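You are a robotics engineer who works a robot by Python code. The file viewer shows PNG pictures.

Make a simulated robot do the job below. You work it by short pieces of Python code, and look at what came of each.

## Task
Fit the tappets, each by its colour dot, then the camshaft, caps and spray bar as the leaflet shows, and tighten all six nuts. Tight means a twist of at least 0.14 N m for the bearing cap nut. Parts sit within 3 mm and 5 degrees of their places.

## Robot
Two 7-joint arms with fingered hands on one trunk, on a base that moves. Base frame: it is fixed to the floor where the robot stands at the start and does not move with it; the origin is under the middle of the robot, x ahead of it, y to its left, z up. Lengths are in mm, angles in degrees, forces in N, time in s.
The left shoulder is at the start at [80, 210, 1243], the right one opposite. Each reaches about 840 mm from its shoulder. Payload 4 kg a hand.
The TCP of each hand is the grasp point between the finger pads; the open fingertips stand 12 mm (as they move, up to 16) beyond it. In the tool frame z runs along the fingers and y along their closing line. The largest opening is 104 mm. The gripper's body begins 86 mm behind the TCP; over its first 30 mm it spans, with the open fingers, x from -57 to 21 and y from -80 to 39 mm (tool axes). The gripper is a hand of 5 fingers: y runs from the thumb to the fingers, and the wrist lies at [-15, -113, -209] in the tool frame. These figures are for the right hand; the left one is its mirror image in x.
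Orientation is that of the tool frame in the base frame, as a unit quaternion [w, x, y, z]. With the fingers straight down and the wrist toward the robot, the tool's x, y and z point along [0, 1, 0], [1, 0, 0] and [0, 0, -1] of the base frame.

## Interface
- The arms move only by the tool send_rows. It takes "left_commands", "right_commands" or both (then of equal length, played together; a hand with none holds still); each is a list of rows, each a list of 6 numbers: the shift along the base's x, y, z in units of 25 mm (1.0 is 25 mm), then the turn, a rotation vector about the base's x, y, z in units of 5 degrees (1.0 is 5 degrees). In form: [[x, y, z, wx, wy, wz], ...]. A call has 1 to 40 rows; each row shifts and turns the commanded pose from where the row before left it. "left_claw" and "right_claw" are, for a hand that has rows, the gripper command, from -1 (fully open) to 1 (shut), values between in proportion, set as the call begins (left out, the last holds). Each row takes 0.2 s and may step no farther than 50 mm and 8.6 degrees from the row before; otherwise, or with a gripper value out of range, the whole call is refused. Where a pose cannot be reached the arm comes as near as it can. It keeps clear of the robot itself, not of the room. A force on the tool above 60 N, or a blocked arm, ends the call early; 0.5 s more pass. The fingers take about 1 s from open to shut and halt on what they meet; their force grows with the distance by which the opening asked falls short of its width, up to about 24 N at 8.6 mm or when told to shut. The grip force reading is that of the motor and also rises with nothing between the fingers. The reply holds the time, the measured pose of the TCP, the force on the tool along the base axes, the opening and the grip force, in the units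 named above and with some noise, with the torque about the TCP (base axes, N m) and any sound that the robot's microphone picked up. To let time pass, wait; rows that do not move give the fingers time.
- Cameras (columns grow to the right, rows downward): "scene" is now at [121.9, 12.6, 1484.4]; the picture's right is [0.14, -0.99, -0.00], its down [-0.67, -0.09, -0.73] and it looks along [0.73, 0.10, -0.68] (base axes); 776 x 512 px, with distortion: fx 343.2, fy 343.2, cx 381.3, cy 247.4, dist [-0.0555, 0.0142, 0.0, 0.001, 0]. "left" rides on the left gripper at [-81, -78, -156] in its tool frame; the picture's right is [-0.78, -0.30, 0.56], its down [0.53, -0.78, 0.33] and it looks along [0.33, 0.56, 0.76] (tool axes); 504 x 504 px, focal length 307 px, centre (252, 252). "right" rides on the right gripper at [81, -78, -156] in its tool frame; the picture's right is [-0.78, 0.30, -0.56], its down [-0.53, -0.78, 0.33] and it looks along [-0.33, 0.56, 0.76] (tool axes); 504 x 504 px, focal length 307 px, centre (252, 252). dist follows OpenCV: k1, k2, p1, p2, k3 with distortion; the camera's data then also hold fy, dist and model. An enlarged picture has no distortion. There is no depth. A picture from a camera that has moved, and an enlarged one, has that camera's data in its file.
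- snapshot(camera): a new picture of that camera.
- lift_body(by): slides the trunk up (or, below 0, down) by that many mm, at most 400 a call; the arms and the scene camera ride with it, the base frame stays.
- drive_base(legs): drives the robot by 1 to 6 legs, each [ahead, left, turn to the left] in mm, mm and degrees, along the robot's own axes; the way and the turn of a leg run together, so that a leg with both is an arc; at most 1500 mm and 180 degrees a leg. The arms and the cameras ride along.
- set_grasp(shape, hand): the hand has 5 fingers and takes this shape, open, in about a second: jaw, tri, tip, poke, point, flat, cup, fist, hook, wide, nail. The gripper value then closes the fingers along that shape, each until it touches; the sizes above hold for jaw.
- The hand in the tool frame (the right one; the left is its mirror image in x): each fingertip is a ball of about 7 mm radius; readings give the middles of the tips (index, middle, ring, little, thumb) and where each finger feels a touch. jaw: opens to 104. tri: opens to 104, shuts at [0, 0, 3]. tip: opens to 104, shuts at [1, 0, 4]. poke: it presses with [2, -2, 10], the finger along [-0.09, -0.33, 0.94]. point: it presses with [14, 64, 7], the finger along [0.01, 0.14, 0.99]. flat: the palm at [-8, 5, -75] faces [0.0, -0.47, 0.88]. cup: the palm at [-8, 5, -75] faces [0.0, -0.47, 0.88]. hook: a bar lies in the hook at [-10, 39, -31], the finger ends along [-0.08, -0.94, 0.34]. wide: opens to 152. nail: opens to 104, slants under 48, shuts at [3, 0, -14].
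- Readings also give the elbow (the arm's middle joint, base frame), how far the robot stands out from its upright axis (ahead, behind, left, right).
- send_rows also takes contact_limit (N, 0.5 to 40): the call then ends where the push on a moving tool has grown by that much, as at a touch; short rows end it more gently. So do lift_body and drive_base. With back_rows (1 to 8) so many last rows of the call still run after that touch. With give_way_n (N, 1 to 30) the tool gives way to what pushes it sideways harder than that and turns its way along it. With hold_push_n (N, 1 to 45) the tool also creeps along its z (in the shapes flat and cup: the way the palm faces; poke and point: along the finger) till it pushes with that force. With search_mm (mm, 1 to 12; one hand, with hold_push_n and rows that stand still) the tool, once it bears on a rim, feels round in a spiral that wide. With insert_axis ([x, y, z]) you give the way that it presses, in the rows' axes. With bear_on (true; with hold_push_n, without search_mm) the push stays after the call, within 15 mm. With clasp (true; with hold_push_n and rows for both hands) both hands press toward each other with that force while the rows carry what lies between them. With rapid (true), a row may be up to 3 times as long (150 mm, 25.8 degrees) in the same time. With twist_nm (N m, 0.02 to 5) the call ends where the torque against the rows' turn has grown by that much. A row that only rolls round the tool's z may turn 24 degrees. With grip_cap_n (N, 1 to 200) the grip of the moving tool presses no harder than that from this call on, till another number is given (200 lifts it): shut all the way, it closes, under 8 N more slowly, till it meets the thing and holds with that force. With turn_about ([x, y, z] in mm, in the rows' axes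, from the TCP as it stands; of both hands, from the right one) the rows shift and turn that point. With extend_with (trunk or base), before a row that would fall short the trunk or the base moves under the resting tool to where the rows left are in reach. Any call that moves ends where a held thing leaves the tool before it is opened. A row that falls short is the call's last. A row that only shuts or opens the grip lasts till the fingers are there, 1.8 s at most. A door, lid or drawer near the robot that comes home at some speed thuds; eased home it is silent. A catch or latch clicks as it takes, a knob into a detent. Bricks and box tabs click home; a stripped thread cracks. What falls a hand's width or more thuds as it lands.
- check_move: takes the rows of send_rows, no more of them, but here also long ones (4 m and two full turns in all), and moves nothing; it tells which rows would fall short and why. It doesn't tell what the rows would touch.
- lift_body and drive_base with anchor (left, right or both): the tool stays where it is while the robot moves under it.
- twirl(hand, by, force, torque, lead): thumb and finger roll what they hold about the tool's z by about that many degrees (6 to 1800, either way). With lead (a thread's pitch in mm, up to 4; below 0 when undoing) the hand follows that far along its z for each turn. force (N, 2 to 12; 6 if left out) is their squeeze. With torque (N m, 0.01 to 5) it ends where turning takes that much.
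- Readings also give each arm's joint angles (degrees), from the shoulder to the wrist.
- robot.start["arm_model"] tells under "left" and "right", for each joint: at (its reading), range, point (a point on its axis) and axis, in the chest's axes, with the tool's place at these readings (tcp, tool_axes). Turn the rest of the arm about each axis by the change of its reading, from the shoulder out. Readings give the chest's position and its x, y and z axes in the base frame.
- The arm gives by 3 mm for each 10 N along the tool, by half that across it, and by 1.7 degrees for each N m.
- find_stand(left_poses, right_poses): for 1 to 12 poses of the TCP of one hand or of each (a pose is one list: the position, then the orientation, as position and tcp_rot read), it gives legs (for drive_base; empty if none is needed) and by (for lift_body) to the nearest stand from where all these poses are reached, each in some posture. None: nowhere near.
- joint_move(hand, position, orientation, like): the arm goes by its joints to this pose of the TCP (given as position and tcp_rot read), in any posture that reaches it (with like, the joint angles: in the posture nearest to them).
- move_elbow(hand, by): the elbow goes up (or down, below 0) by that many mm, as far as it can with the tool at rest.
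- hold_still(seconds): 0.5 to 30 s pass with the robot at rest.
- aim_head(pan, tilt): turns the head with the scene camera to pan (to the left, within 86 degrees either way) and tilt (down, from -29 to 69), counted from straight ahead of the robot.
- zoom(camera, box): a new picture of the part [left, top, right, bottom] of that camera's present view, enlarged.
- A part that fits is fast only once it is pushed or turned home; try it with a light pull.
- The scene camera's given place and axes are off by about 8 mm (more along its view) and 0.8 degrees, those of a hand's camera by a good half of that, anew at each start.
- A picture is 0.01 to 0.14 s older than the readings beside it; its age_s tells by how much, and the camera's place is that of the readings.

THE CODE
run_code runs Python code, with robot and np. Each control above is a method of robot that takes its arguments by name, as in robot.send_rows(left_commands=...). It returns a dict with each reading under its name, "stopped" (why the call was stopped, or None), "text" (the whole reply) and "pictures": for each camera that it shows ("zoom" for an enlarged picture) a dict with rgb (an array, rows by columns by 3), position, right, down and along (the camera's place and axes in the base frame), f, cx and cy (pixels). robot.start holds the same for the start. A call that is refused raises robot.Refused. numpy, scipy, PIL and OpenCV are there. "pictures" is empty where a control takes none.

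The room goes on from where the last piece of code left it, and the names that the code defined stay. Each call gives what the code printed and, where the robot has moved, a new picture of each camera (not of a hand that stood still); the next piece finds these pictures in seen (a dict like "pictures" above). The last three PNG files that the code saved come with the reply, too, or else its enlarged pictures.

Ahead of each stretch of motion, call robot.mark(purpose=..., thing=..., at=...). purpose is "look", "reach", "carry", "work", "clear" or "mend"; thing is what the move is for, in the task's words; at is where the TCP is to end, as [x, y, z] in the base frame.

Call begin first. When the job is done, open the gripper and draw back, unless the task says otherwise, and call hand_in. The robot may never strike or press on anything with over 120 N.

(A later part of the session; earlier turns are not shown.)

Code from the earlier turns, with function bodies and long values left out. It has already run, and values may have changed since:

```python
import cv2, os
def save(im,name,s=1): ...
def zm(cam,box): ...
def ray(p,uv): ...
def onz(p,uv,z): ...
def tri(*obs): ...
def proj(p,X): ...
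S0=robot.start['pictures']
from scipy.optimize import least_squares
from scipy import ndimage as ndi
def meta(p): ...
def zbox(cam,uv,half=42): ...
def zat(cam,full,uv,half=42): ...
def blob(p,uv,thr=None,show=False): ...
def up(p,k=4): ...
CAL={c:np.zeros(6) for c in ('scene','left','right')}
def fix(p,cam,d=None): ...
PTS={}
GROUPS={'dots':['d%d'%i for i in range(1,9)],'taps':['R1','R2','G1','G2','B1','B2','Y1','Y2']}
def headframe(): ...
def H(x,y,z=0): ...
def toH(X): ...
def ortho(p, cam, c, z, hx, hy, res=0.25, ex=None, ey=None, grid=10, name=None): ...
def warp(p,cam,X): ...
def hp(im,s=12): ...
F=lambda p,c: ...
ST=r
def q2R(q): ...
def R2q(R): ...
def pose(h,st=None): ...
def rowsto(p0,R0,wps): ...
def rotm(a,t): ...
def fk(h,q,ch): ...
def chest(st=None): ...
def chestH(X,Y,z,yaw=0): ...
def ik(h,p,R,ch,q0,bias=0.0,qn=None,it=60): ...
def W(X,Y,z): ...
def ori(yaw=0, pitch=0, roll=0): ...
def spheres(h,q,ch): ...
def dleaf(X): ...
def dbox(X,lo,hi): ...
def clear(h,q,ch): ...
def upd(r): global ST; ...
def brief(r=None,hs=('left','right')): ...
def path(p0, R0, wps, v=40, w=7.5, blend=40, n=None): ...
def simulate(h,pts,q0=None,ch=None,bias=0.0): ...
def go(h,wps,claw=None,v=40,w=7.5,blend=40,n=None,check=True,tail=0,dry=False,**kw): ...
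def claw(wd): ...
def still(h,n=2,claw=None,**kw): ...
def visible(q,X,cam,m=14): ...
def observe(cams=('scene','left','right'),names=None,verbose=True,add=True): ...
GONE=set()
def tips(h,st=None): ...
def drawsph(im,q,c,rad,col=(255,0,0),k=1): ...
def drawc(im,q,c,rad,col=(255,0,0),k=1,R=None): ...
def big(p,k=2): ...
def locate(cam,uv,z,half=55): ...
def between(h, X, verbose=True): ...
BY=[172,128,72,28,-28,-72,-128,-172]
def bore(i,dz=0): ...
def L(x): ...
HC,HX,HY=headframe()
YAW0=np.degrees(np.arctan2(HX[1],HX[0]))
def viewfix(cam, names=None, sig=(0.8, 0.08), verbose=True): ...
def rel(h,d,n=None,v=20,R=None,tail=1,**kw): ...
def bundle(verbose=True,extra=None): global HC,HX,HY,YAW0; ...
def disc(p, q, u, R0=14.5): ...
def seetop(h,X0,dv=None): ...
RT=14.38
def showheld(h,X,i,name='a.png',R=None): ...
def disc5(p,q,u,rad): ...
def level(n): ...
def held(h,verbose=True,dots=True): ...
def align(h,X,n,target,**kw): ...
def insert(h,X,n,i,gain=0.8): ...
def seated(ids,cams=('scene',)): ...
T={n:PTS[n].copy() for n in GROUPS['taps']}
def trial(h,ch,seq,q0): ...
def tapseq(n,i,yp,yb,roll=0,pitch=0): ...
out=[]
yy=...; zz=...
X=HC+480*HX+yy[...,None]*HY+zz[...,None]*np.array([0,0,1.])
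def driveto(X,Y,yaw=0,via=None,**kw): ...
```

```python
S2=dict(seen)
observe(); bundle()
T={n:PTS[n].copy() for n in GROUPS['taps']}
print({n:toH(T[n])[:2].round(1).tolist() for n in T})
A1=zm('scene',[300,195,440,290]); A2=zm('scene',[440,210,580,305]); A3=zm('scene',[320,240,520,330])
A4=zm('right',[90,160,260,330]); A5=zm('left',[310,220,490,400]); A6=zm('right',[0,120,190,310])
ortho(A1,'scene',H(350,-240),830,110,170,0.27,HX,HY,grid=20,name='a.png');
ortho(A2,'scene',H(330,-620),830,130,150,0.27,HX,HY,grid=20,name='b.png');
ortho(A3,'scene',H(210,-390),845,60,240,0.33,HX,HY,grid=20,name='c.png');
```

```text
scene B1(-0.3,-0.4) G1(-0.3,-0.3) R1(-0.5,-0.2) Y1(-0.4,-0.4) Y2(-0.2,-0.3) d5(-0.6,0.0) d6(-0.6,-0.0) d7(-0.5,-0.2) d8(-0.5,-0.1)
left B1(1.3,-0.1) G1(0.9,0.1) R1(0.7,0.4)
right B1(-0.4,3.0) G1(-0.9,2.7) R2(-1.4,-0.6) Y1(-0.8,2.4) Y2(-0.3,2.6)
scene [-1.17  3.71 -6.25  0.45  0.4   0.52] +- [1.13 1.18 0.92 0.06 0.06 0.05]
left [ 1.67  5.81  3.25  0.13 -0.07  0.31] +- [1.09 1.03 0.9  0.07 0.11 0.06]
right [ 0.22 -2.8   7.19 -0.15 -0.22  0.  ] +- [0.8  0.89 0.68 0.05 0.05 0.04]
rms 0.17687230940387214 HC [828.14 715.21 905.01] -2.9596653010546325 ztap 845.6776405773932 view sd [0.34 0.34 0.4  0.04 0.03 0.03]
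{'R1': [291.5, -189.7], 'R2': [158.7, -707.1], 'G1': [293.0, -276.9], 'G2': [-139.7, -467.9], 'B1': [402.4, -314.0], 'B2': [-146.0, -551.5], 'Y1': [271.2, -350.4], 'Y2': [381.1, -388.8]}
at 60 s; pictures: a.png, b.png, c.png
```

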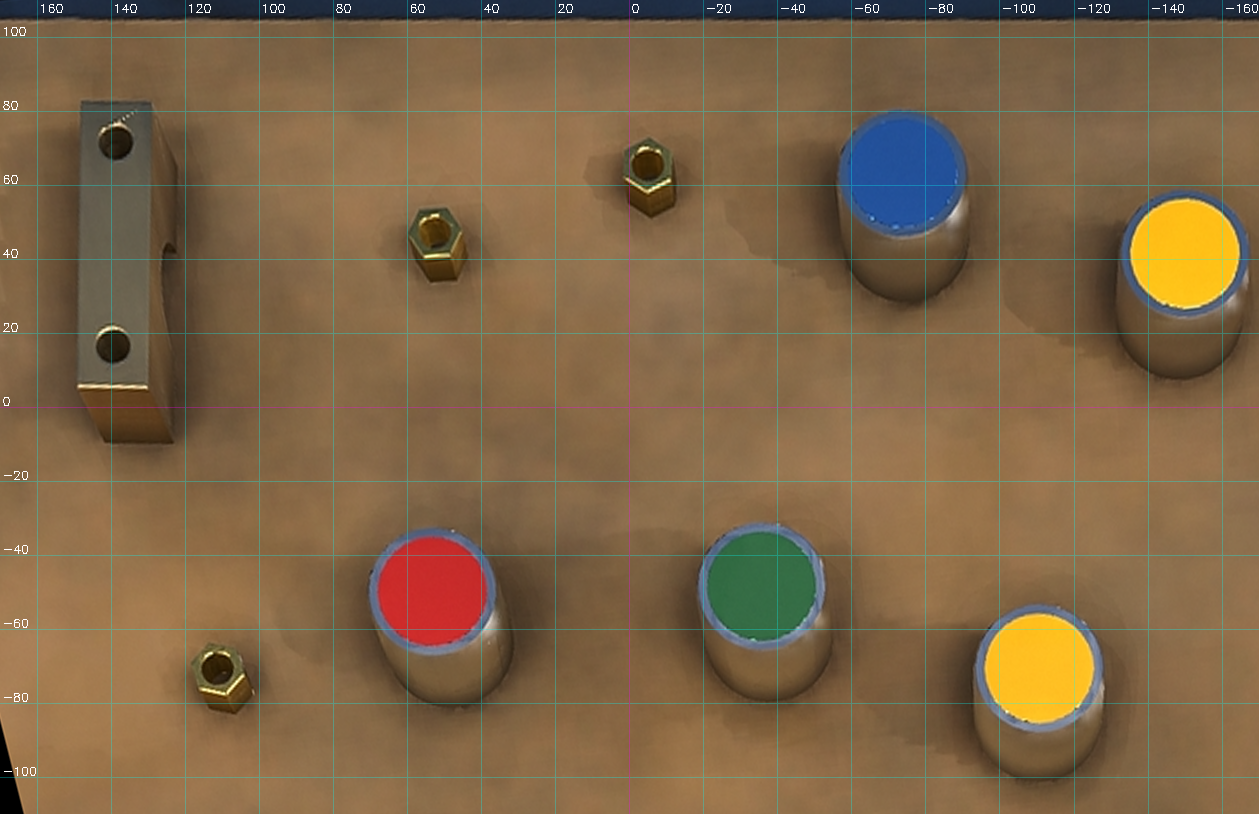

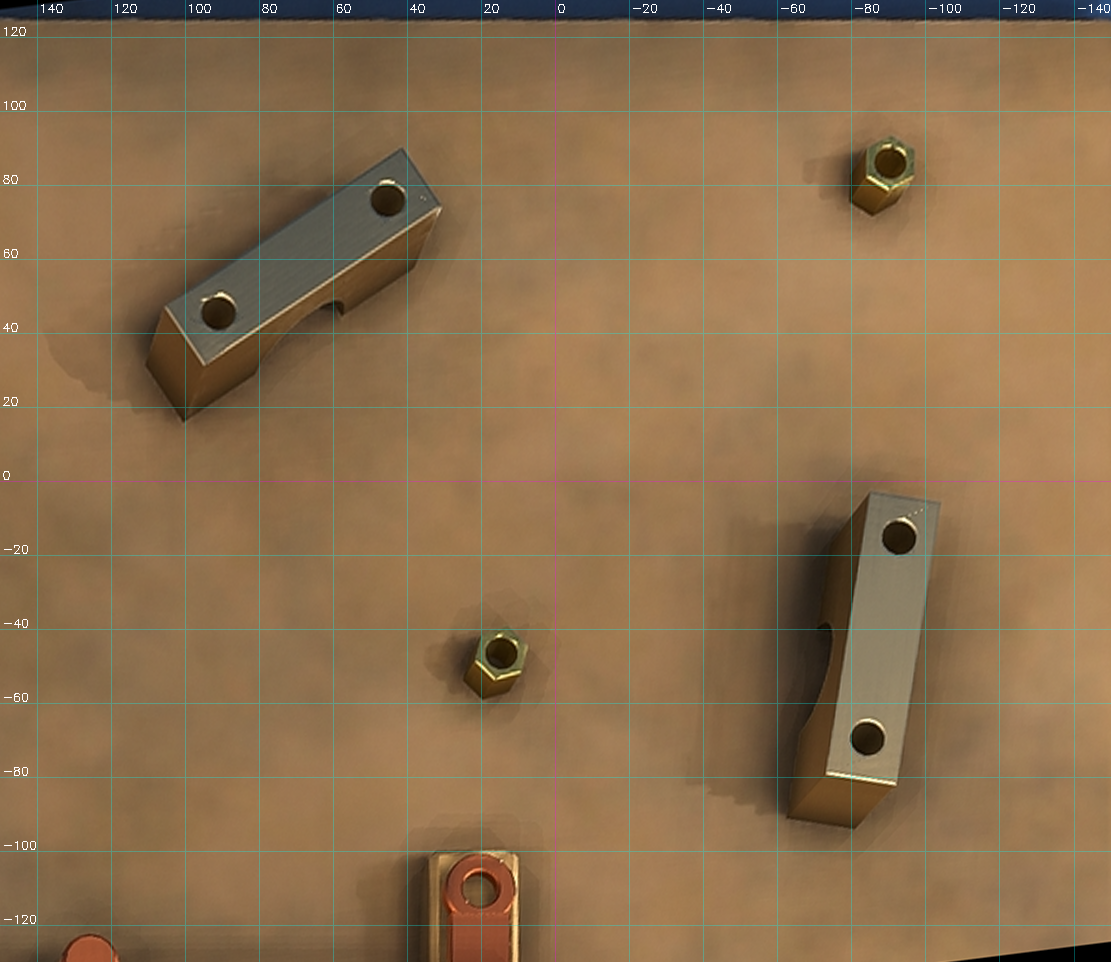

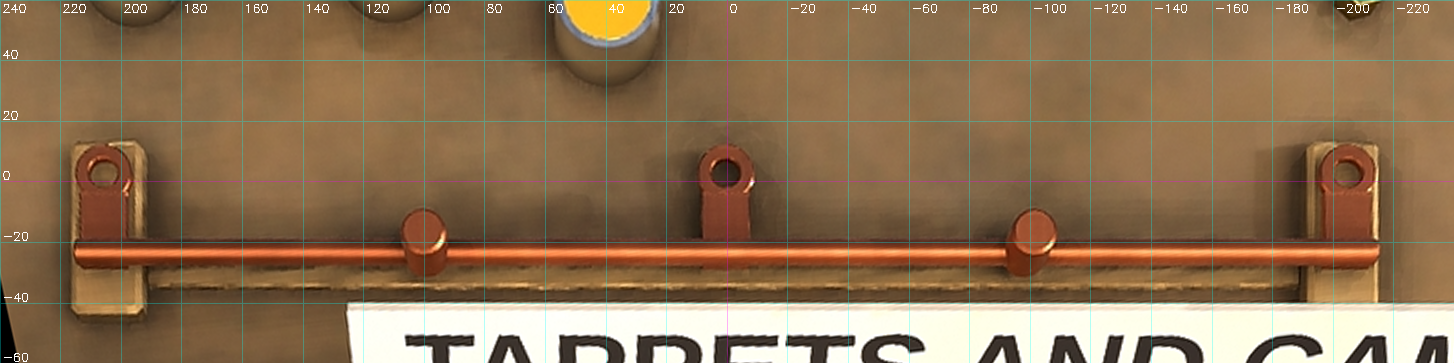

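```python
def seetap(h,t,add=None):
    q,u,rr,e=seetop(h,t); Y=onz(q,u,t[2]); r_=rr*(q['position'][2]-t[2]); pp,R=pose(h)
    print('seen at',toH(Y)[:2],'r',round(r_,2),'e',round(e,3),'tool',R.inv().apply(Y-pp))
    assert abs(r_-RT)<0.45 and e<0.1,'not seen'
    return Y
def picktap(h,n,Rg,via,label,dz=0.3,close=True):
    t=PTS[n].copy(); robot.mark(purpose='reach',thing=label,at=L(t))
    go(h,via+[(t+[0,0,95],Rg),(t+[0,0,42],Rg)],claw=claw(52),blend=35,tail=1)
    assert ST['stopped'] is None
    observe((h,),[n],verbose=False)
    Y=seetap(h,t); assert np.linalg.norm(Y-t)<6
    go(h,[(Y+[0,0,dz+1.0],Rg)],v=16,tail=1,check=False)
    assert ST['stopped'] is None
    Y=seetap(h,t); pp,R=pose(h); d=Y+[0,0,dz]-pp
    assert np.linalg.norm(d)<6
    if np.linalg.norm(d[:2])>2.2 or abs(d[2])>1.3: rel(h,d*0.8,n=1,tail=0,claw=claw(44))
    still(h,n=1,claw=1,grip_cap_n=12); GONE.add(n)
    brief(hs=[h]); return held(h,dots=False)
X,n=picktap('left','R1',ori(-12),[],'red tappet')
```

```text
seen at [ 292.42 -190.25] r 14.4 e 0.019 tool [ 0.28  1.64 43.28]
seen at [ 290.87 -191.26] r 14.29 e 0.022 tool [-0.31 -1.12 -0.22]
t=66.5 stop=None
left H(292.2,-191.5,845.4) ypr(-12.0,-0.0,-0.3) F[0.0, 0.0, 0.8] T[0.04, -0.03, 0.04] w=30.8 g=6.2 elb(-113,-132,1093) q[6, 13, -10, 66, 10, -42, -12] clr(66, 'palm-table')
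chest H(-240,-350,1392)
{'left_mean force': [-0.15, 0.0, 0.22], 'left_touch': [[-7.1, 14.0, 3.7], [7.0, 13.9, 4.0], None, None, [0.3, -19.1, 3.6]], 'right_mean force': [-0.24, -0.01, -0.02], "left joints allow a turn about the tool's z of": [90.0, -110.0]}
tappet top H [ 289.95 -190.27  -60.26] bottom [ 289.89 -190.17  -86.26] tilt [ 0.13 -0.23] tool [ 0.71 -2.49  0.65] e 0.029
at 67 s; pictures: scene, left, 399_zoom.png, 402_zoom.png, 405_zoom.png
```

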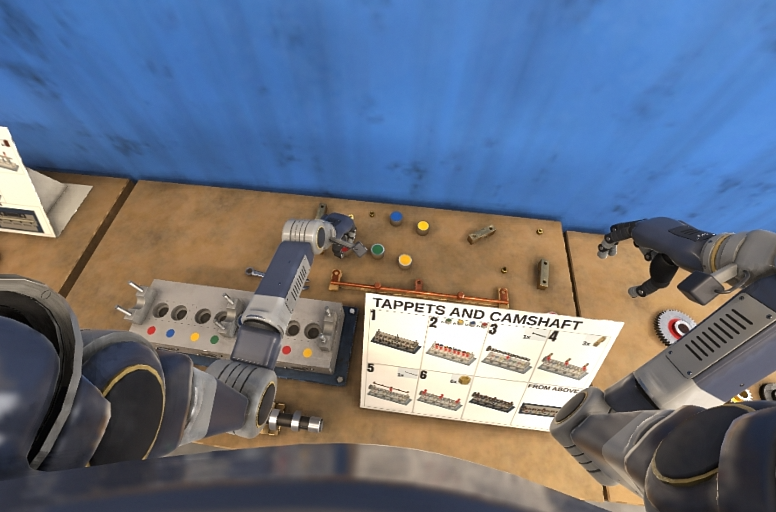

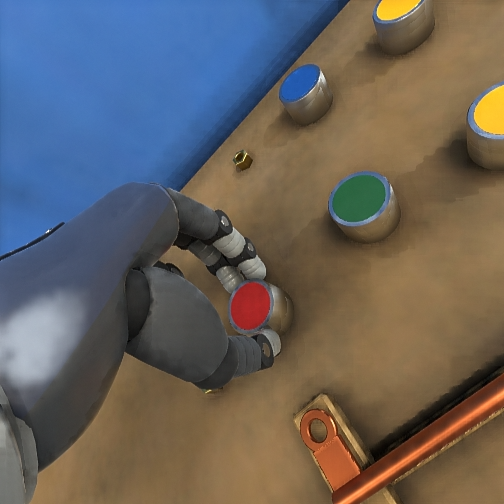

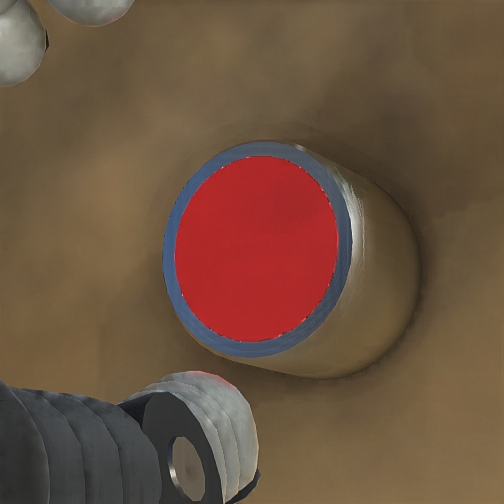

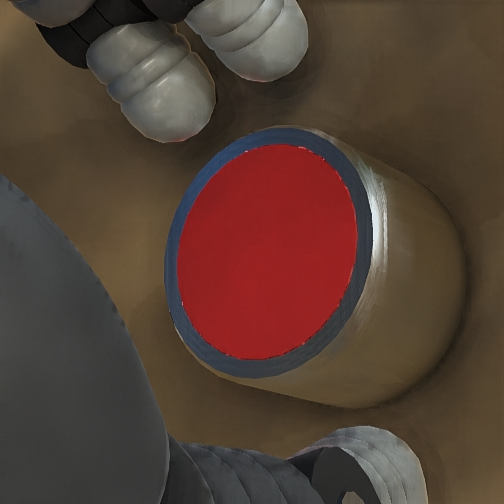

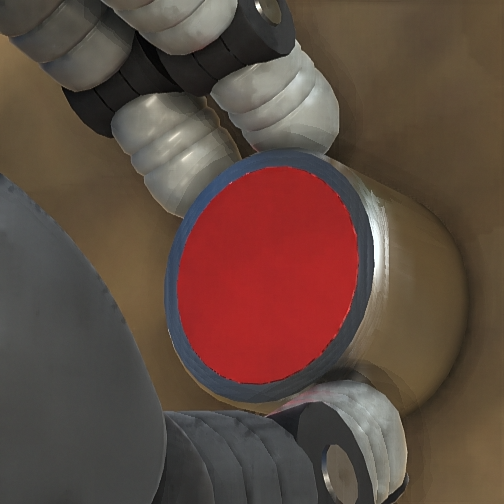

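```python
def carrytap(h,X,n,i,Rb,via,label,hover=8,side=0):
    pp,R=pose(h); off=R.inv().apply(X-pp); tgt=H(46,BY[i-1]+side,26+hover)-Rb.apply(off)
    robot.mark(purpose='carry',thing=label,at=L(bore(i,12)))
    go(h,[(pp+[0,0,70],R)]+via+[(tgt+[0,0,65]+HY*side*3,Rb),(tgt+[0,0,20]+HY*side*0.5,Rb),(tgt,Rb)],blend=25,tail=1)
    brief(hs=[h]); return held(h)
X,n=carrytap('left',X,n,7,ori(-10),[(W(200,-150,1000),ori(-10))],'red tappet')
```

```text
t=69.6 stop=None
left H(50.1,-127.8,940.1) ypr(-9.9,0.2,-0.1) F[0.3, -0.5, -0.4] T[0.0, -0.01, 0.04] w=27.1 g=11.7 elb(-344,-197,1159) q[17, -36, 4, 120, 25, -53, -39] clr(74, 'palm-head')
chest H(-242,-351,1390)
{'left_touch': [[-6.9, 14.0, 3.6], [8.3, 14.8, 3.7], None, None, [-0.2, -18.6, 2.8]], "left joints allow a turn about the tool's z of": [80.0, -10.0]}
tappet top H [  47.44 -126.1    36.52] bottom [  47.67 -125.28   10.53] tilt [-0.49 -1.82] tool [ 1.21 -2.93 -1.43] e 0.025
at 70 s; pictures: scene, left, 412_zoom.png, 413_zoom.png, 415_zoom.png
```

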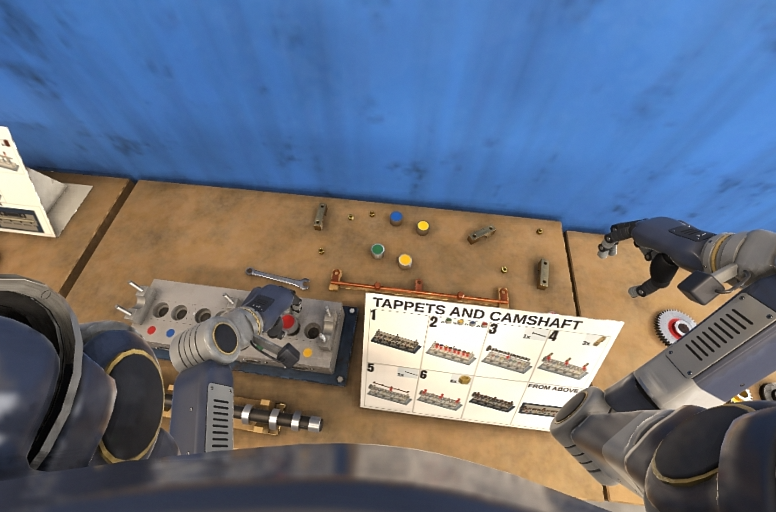

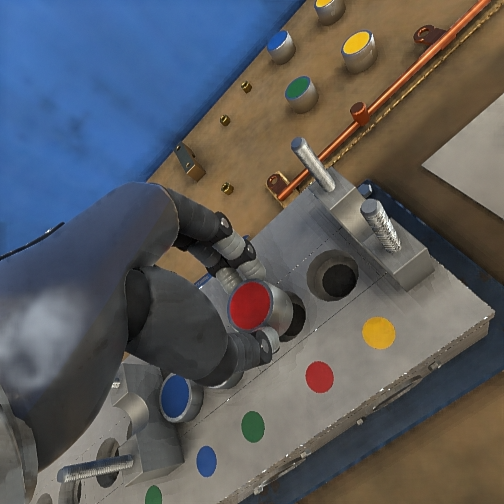

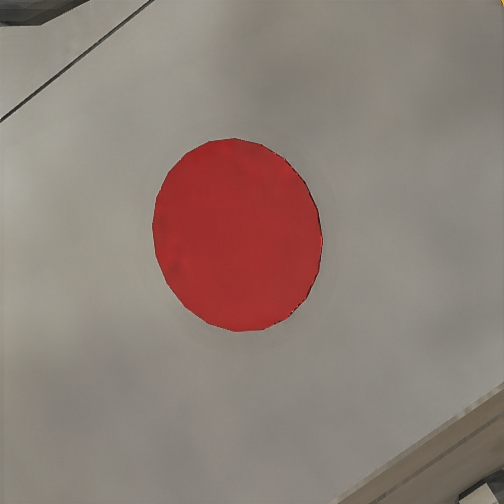

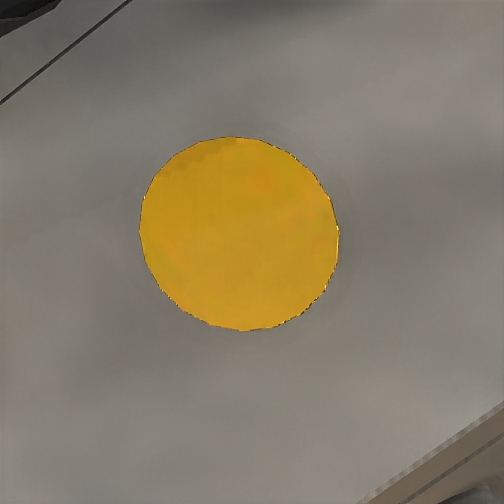

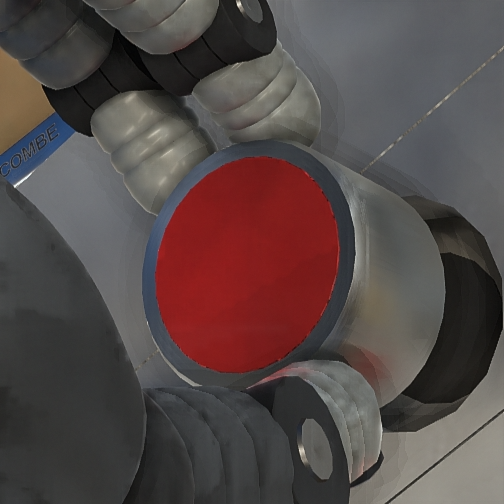

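```python
def seat(h,X,n,i,side=0):
    align(h,X,n,H(46,BY[i-1]+side,26+3.5),v=8,contact_limit=4); X,n=held(h)
    return insert(h,X,n,i)
X,n=seat('left',X,n,7)
```

```text
tappet top H [  45.79 -128.61   30.11] bottom [  45.74 -128.42    4.11] tilt [ 0.11 -0.42] tool [ 1.   -2.07 -2.44] e 0.026
t=72.7 stop=stopped in row 8 (left hand): the force on the tool changed by as much as was asked; the commanded pose now lies on the row's line, as far along as the tool got
left H(46.6,-130.9,916.8) ypr(-9.9,-0.1,-1.6) F[0.7, 1.1, 0.0] T[0.01, -0.08, -0.01] w=26.3 g=12.3 elb(-341,-192,1154) q[16, -35, 5, 115, 28, -51, -40] clr(51, 'palm-head')
chest H(-242,-351,1390)
{'left_touch': [[-7.7, 14.1, 4.3], [8.7, 14.7, 5.2], None, None, [-0.2, -18.0, 2.9]], "left joints allow a turn about the tool's z of": [90.0, -10.0], 'stopped in row 8 (left hand)': "the force on the tool changed by as much as was asked; the commanded pose now lies on the row's line, as far along as the tool got"}
tappet top H [  45.65 -128.24   12.95] bottom [  45.38 -128.18  -13.05] tilt [ 0.58 -0.13] tool [ 2.42 -1.37 -1.21] e 0.026
at 73 s; pictures: scene, left, 429_zoom.png, 430_zoom.png, 432_zoom.png
```

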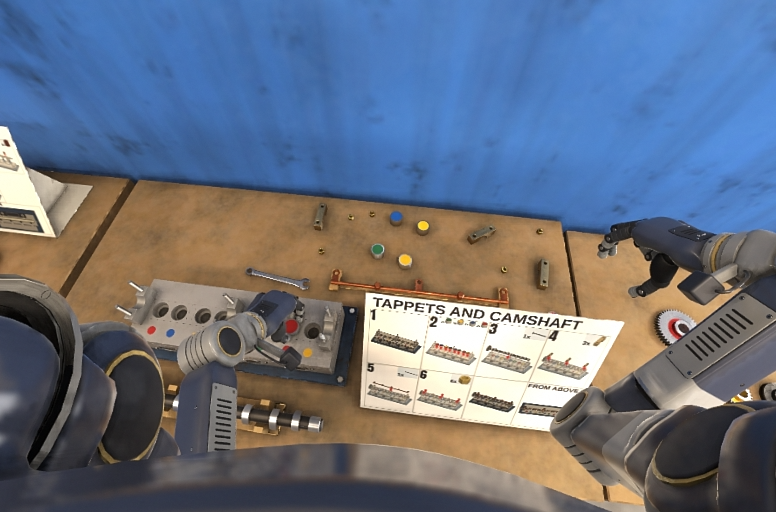

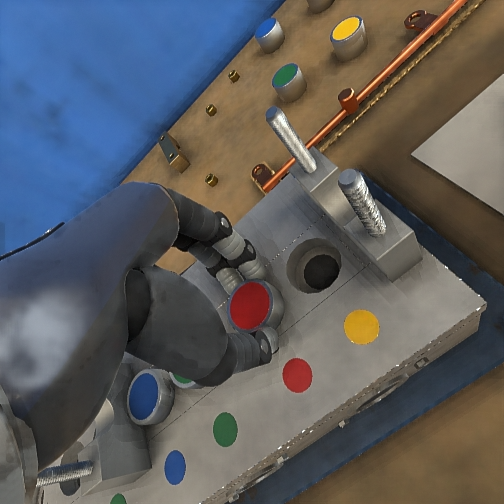

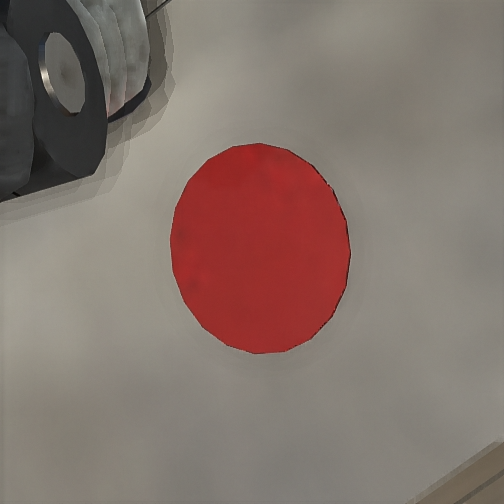

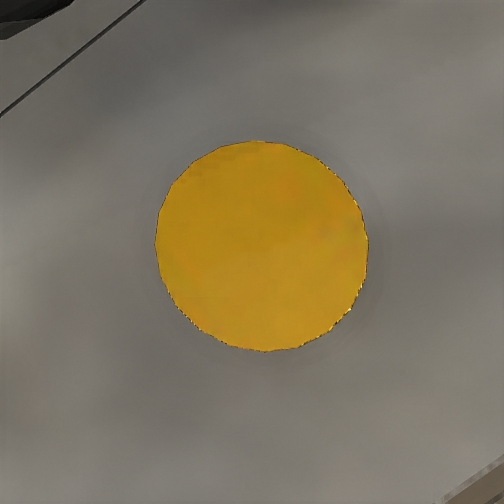

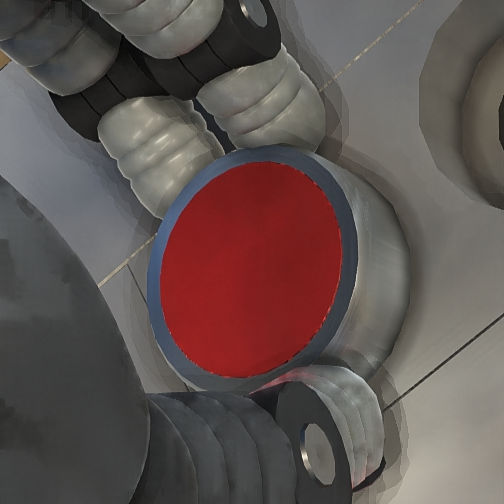

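```python
def release(h,label,wd=44):
    pp,R=pose(h); robot.mark(purpose='clear',thing=label,at=L(pp+[0,0,85]))
    still(h,n=1,claw=claw(wd)); pp,R=pose(h)
    return [(pp+[0,0,30],R),(pp+[0,0,95],R)]
via=release('left','red tappet')
X,n=picktap('left','G1',ori(-28,0,-5),via+[(W(180,-165,1015),ori(-20,0,-3))],'green tappet')
seated([5,6,7])
```

```text
seen at [ 293.52 -278.63] r 14.39 e 0.02 tool [ 1.12  3.21 41.01]
seen at [ 293.54 -277.8 ] r 14.4 e 0.023 tool [ 0.15 -2.88  1.33]
t=80.8 stop=None
left H(293.6,-277.7,847.0) ypr(-28.2,-0.2,-4.9) F[0.7, -0.8, -0.2] T[0.01, -0.01, -0.03] w=29.5 g=11.8 elb(-82,-140,1099) q[-2, 19, -9, 59, 24, -45, -27] clr(65, 'palm-table')
chest H(-241,-352,1391)
{'left_mean force': [-0.29, -0.16, 0.15], 'left_touch': [[-6.3, 17.6, 3.7], [7.5, 17.2, 4.5], None, None, [-0.8, -16.6, 2.8]], 'right_mean force': [0.17, -0.01, 0.09], "left joints allow a turn about the tool's z of": [60.0, -110.0]}
tappet top H [ 294.84 -279.12  -58.89] bottom [ 294.53 -278.93  -84.89] tilt [ 0.68 -0.42] tool [-0.56  1.76  0.93] e 0.026
scene T5(0.1,-0.6)
at 81 s; pictures: scene, left, 449_zoom.png, 450_zoom.png, 451_zoom.png
```

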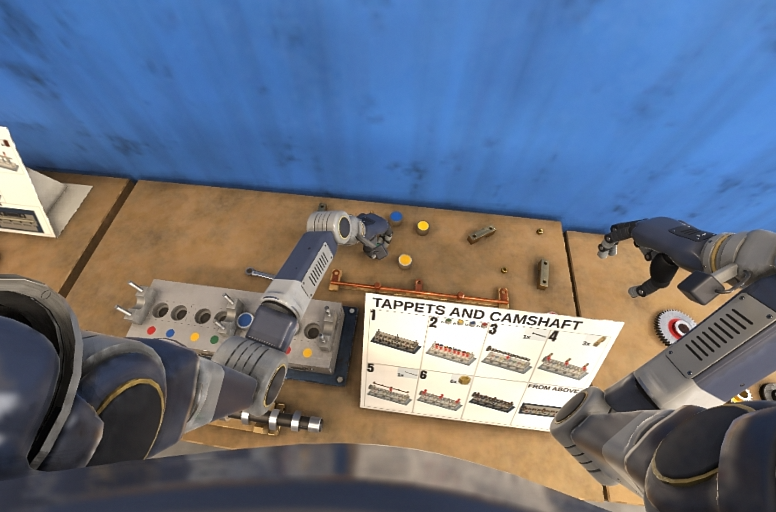

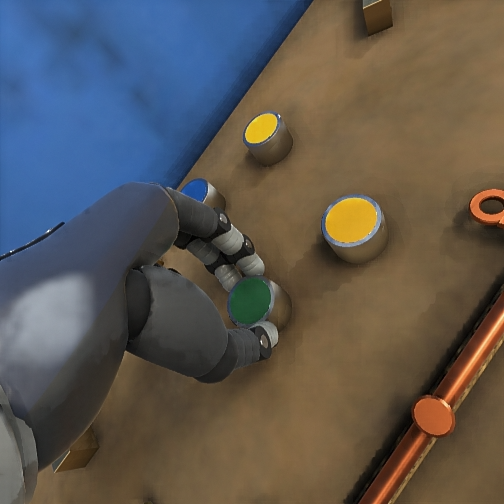

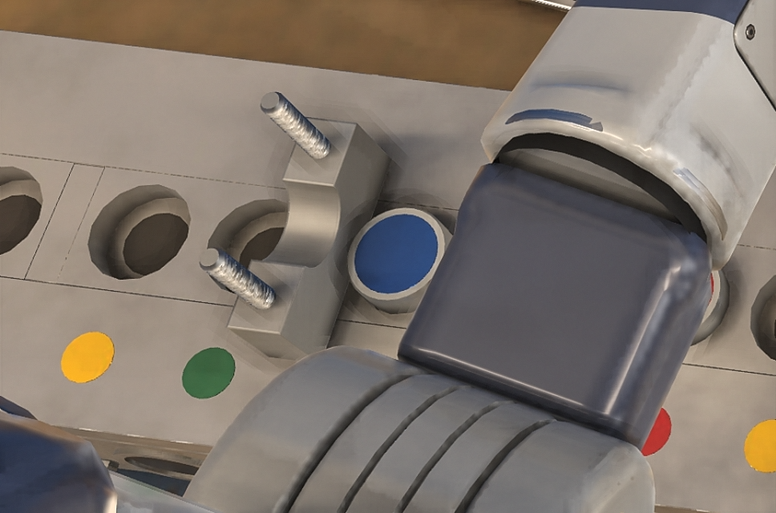

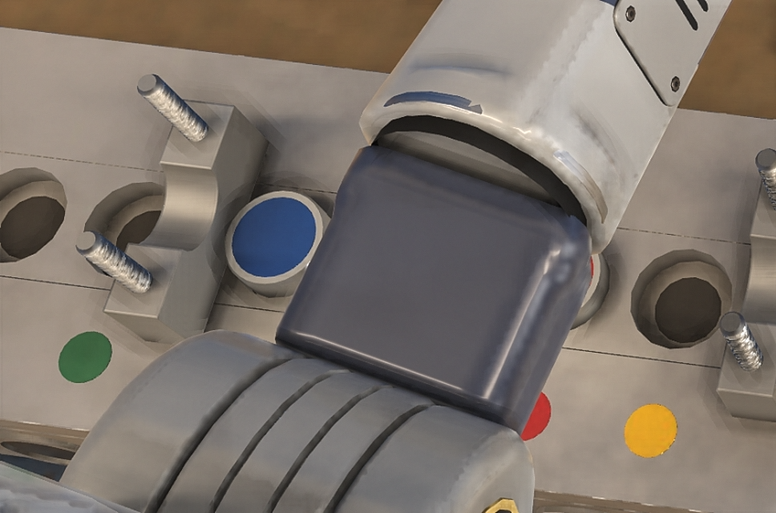

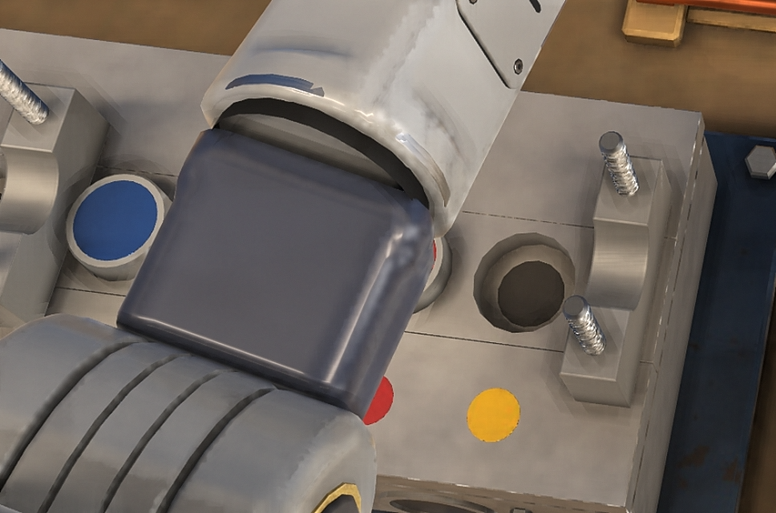

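```python
X,n=carrytap('left',X,n,4,ori(6,0,-5),[(W(215,-120,1005),ori(-15,0,-5)),(W(140,50,1020),ori(3,0,-5))],'green tappet',hover=14,side=5)
```

```text
t=84.6 stop=None
left H(41.5,32.2,943.0) ypr(6.0,0.0,-5.2) F[-0.6, -0.9, -0.1] T[0.03, 0.03, -0.02] w=29.6 g=11.6 elb(-227,-201,1103) q[38, -14, 23, 108, 38, -77, -54] clr(77, 'palm-head')
chest H(-242,-351,1391)
{'left_touch': [[-7.0, 17.1, 3.6], [7.0, 18.0, 3.2], None, None, [0.0, -15.4, 2.7]], "left joints allow a turn about the tool's z of": [60.0, -130.0]}
tappet top H [43.27 33.4  38.6 ] bottom [42.95 33.35 12.61] tilt [0.72 0.11] tool [ 0.98  1.94 -0.7 ] e 0.031
at 85 s; pictures: scene, left, 460_zoom.png, 461_zoom.png, 463_zoom.png
```

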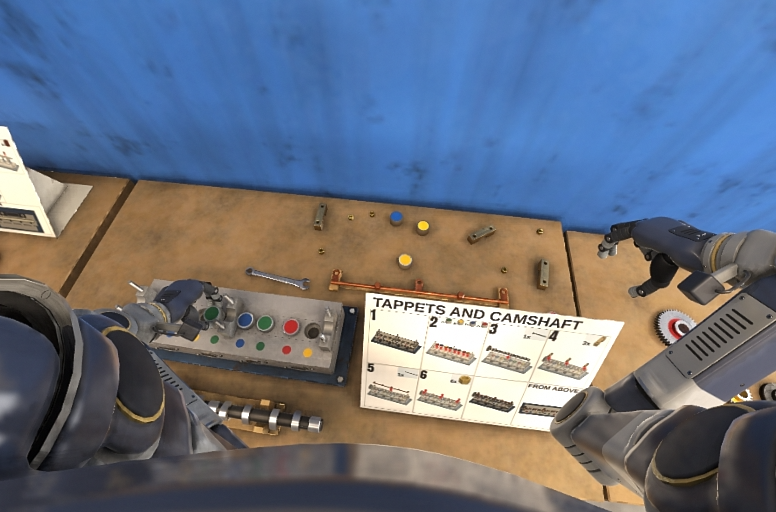

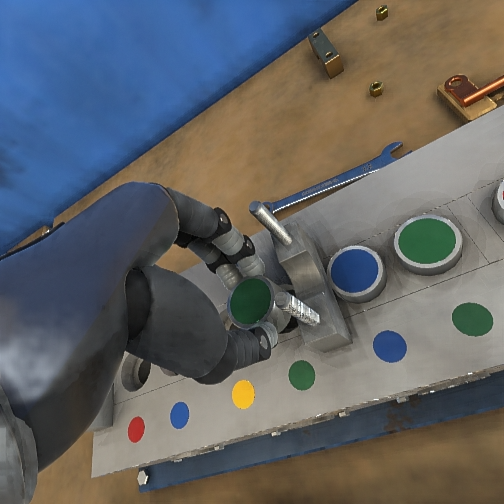

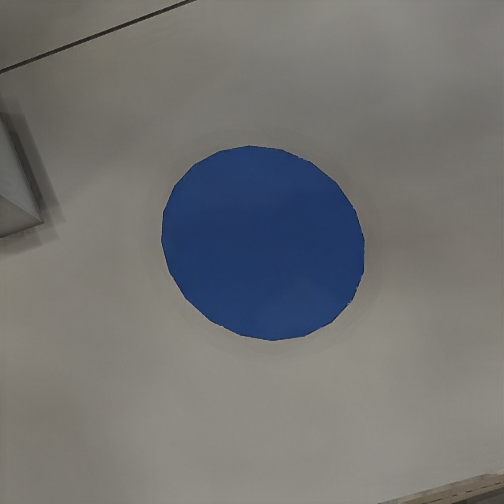

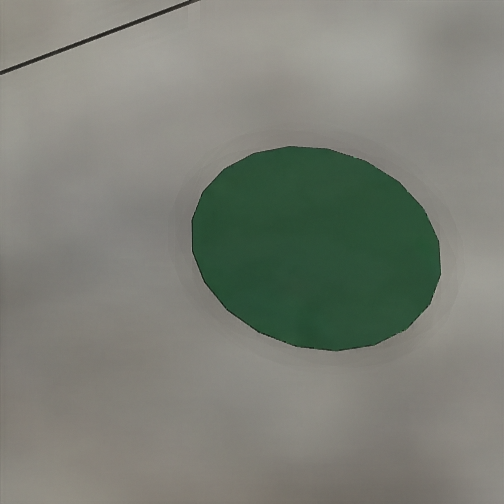

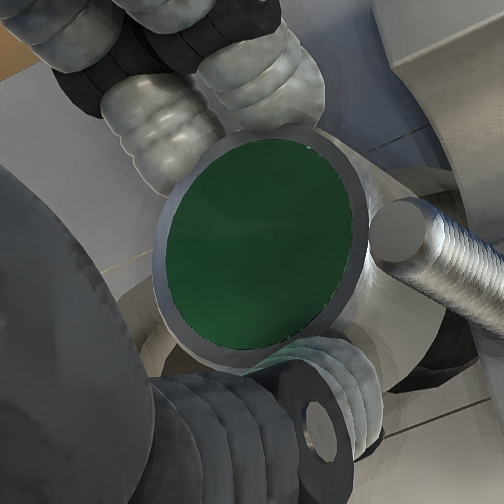

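```python
def disc5(p,q,X0,rad):
    lab=cv2.cvtColor(p['rgb'].astype(np.float32)/255,cv2.COLOR_RGB2LAB)
    g=np.array([(a,b,0) for a in np.linspace(-9,9,13) for b in np.linspace(-9,9,13) if a*a+b*b<90]); uv=proj(q,X0+g).astype(int)
    cols=lab[uv[:,1],uv[:,0]]; ch=np.hypot(cols[:,1],cols[:,2]); col=np.median(cols[ch>=np.percentile(ch,70)],0)
    s=(lab[...,1]*col[1]+lab[...,2]*col[2])/(col[1]**2+col[2]**2); x=np.array([*X0,0,0.])
    for span,fs in ((.32,0.5),(.1,0.1),(.05,0.05)):
        t=np.linspace(0,2*np.pi,180,endpoint=False); rs=rad*np.linspace(1-span,1+span,int(800*span)+1)
        dx=np.cos(t)[:,None]*rs; dy=np.sin(t)[:,None]*rs; X=x[:3]+np.stack([dx,dy,-x[3]*dx-x[4]*dy],-1)
        uv=proj(q,X.reshape(-1,3)).reshape(180,-1,2); pr=ndi.map_coordinates(s,[uv[...,1]-.5,uv[...,0]-.5],order=1)
        G=-ndi.gaussian_filter1d(pr,2.5,axis=1,order=1); k=G.argmax(1); ok=(G.max(1)>0.35*np.percentile(G.max(1),80))&(pr[:,:4].mean(1)>0.5)
        D=(X[np.arange(180),k]-q['position'])[ok]
        def f(y):
            n=np.array([y[3],y[4],1.]); P=q['position']+D*(((y[:3]-q['position'])@n)/(D@n))[:,None]
            return np.concatenate([np.linalg.norm(P-y[:3],axis=1)-rad,y[3:]*(20 if span>.2 else 0.5),[(y[2]-X0[2])*(0.3 if span>.2 else 0.005)]])
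        x=least_squares(f,x,loss='cauchy',f_scale=fs,x_scale=[1,1,1,.03,.03]).x
    n=np.array([x[3],x[4],1.]); e=np.abs(f(x))[:-3]; return x[:3],n/np.linalg.norm(n),(round(float(np.median(e)),3),int((e<0.08).sum()))
def held(h,verbose=True,dots=True):
    dv=viewfix(h,verbose=False) if dots else CAL[h]; pp,R=pose(h); X0=pp+[0,0,1.0]
    full=robot.snapshot(camera=h)['pictures'][h]; uv=proj(fix(full,h),X0)
    p=zm(h,zbox(h,uv,55)); q=fix(p,h,dv); X,n,e=disc5(p,q,X0,RT)
    if verbose: print('tappet top H',toH(X),'bottom',toH(X-26*n),'tilt',np.degrees([n@HX,n@HY]),'tool',R.inv().apply(X-pp),'e',e)
    held.e=e; return X,n
X,n=held('left')
ST4=zm('left',[240,190,360,310+0]); ST4b=zm('left',[260,270,344,354]); DV4=viewfix('left')
align('left',X,n,H(46,28.6,26+4),v=8,contact_limit=4); X,n=held('left'); brief(hs=['left'])
```

```text
tappet top H [43.28 33.42 38.59] bottom [42.97 33.35 12.6 ] tilt [0.68 0.16] tool [ 0.99  1.95 -0.69] e (0.036, 166)
left view [-1.64  0.   -2.14 -0.06 -0.06 -0.05] ['d1', 'd2', 'd3', 'd4', 'd5', 'd6']
tappet top H [46.82 27.12 31.8 ] bottom [47.01 27.17  5.8 ] tilt [-0.42 -0.11] tool [-0.74  0.74  1.28] e (0.034, 152)
t=85.6 stop=None
left H(46.0,27.9,938.0) ypr(6.0,0.8,-5.2) F[-0.3, -0.5, 0.0] T[0.04, -0.03, 0.02] w=28.9 g=11.9 elb(-234,-204,1105) q[38, -15, 22, 107, 39, -74, -55] clr(70, 'palm-head')
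chest H(-241,-351,1391)
{'left_touch': [[-8.3, 16.5, 3.4], [6.8, 18.4, 2.7], None, None, [-0.3, -15.0, 3.3]], "left joints allow a turn about the tool's z of": [60.0, -130.0]}
at 86 s; pictures: scene, left, 489_zoom.png, 490_zoom.png, 492_zoom.png
```

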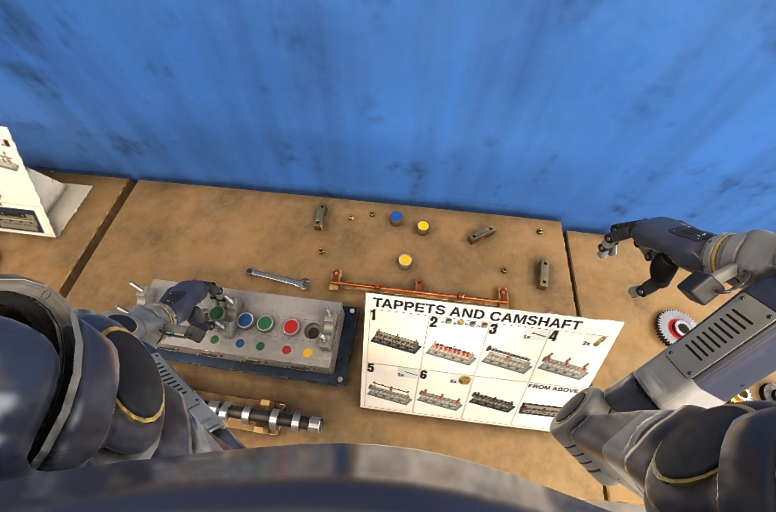

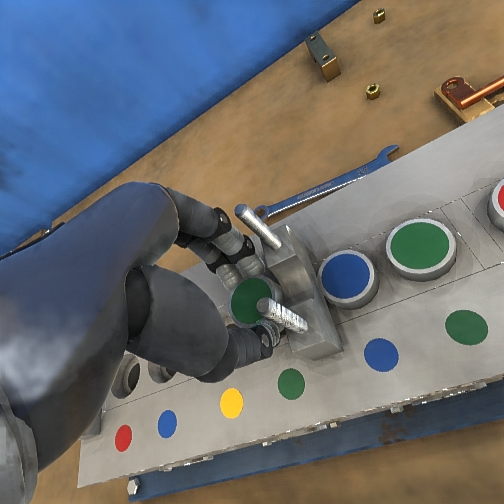

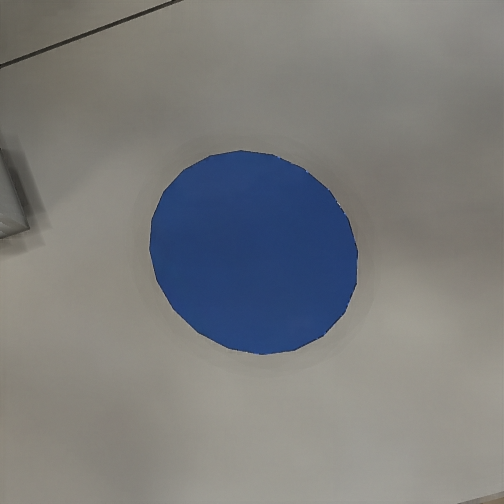

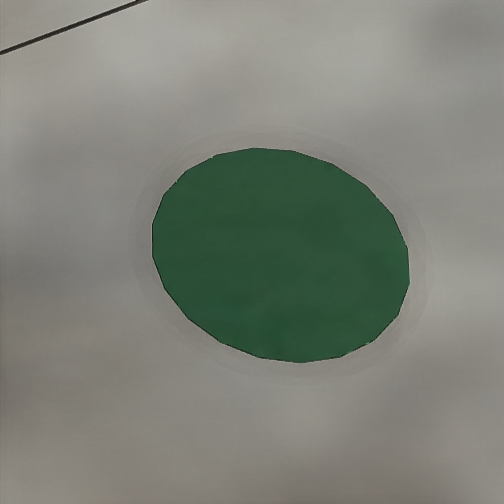

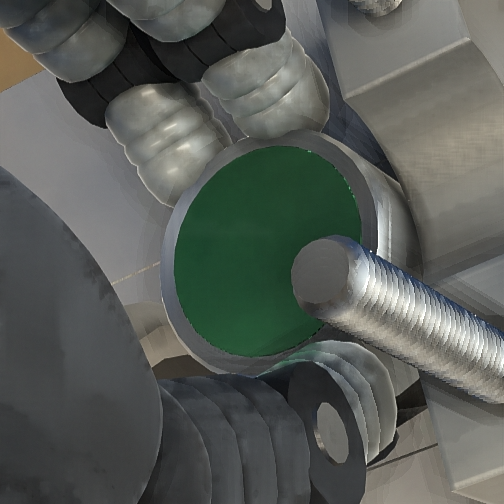

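```python
X,n=insert('left',X,n,4)
```

```text
t=87.3 stop=stopped in row 6 (left hand): the force on the tool changed by as much as was asked; the commanded pose now lies on the row's line, as far along as the tool got
left H(46.2,28.0,929.1) ypr(5.9,1.0,-5.2) F[-0.1, -0.8, -0.1] T[0.0, 0.02, 0.02] w=28.4 g=11.9 elb(-234,-204,1105) q[37, -15, 22, 106, 40, -73, -56] clr(63, 'palm-head')
chest H(-241,-351,1391)
{'left_touch': [[-7.1, 16.8, 3.1], [7.0, 17.5, 3.2], None, None, [-1.0, -16.0, 3.0]], "left joints allow a turn about the tool's z of": [60.0, -130.0], 'stopped in row 6 (left hand)': "the force on the tool changed by as much as was asked; the commanded pose now lies on the row's line, as far along as the tool got"}
tappet top H [46.7  28.62 24.41] bottom [47.22 28.82 -1.59] tilt [-1.15 -0.44] tool [ 0.52  0.59 -0.35] e (0.032, 152)
at 87 s; pictures: scene, left, 500_zoom.png, 501_zoom.png, 503_zoom.png
```

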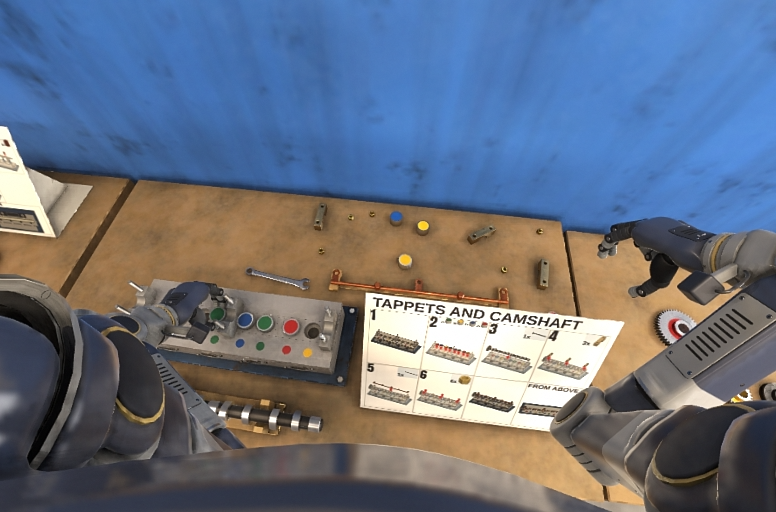

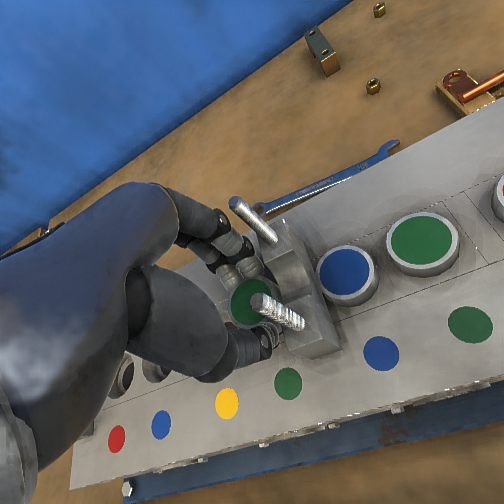

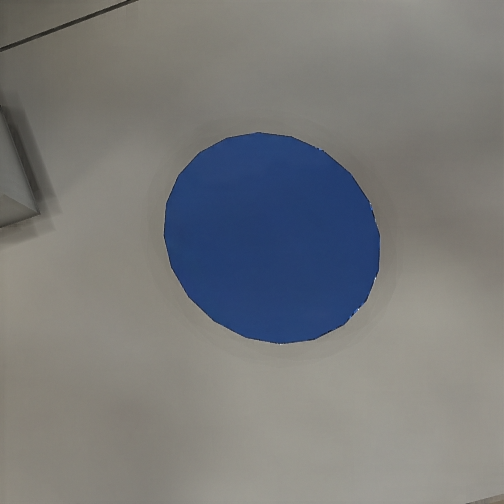

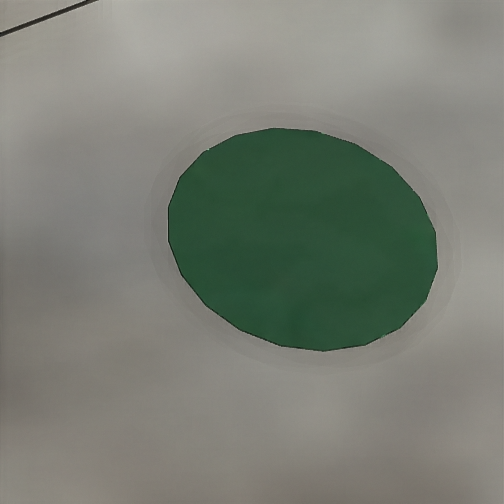

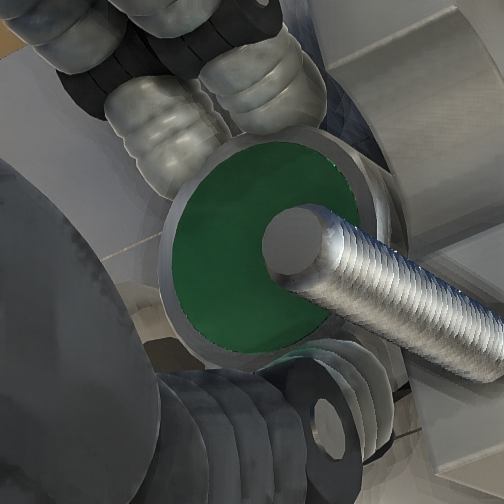

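```python
def nudge(h,X,n,i,limit=6):
    B=X-26*n; d=(bore(i)-B)*0.9; d[2]=0; depth=B[2]-HC[2]+14+2.5; k=int(np.ceil(depth/2.5))
    upd(robot.send_rows(**{h+'_commands':[[*L(d/25),0,0,0]]+[[0,0,-depth/k/25,0,0,0]]*k},contact_limit=limit))
    brief(hs=[h]); return held(h)
X,n=nudge('left',X,n,4)
```

```text
t=88.8 stop=stopped in row 5 (left hand): the force on the tool changed by as much as was asked; the commanded pose now lies on the row's line, as far along as the tool got
left H(44.5,25.8,926.0) ypr(6.0,0.8,-5.2) F[-0.2, -0.2, -1.1] T[-0.01, 0.0, 0.01] w=28.3 g=11.9 elb(-234,-208,1108) q[37, -15, 22, 105, 40, -72, -56] clr(60, 'palm-head')
chest H(-241,-351,1391)
{'left_touch': [[-6.8, 17.3, 4.0], [9.1, 17.0, 4.6], None, None, [0.3, -16.5, 2.7]], "left joints allow a turn about the tool's z of": [60.0, -130.0], 'stopped in row 5 (left hand)': "the force on the tool changed by as much as was asked; the commanded pose now lies on the row's line, as far along as the tool got"}
tappet top H [45.85 28.31 21.06] bottom [46.26 28.06 -4.93] tilt [-0.91  0.53] tool [ 2.32  1.62 -0.26] e (0.031, 146)
at 89 s; pictures: scene, left, 511_zoom.png, 512_zoom.png, 514_zoom.png
```

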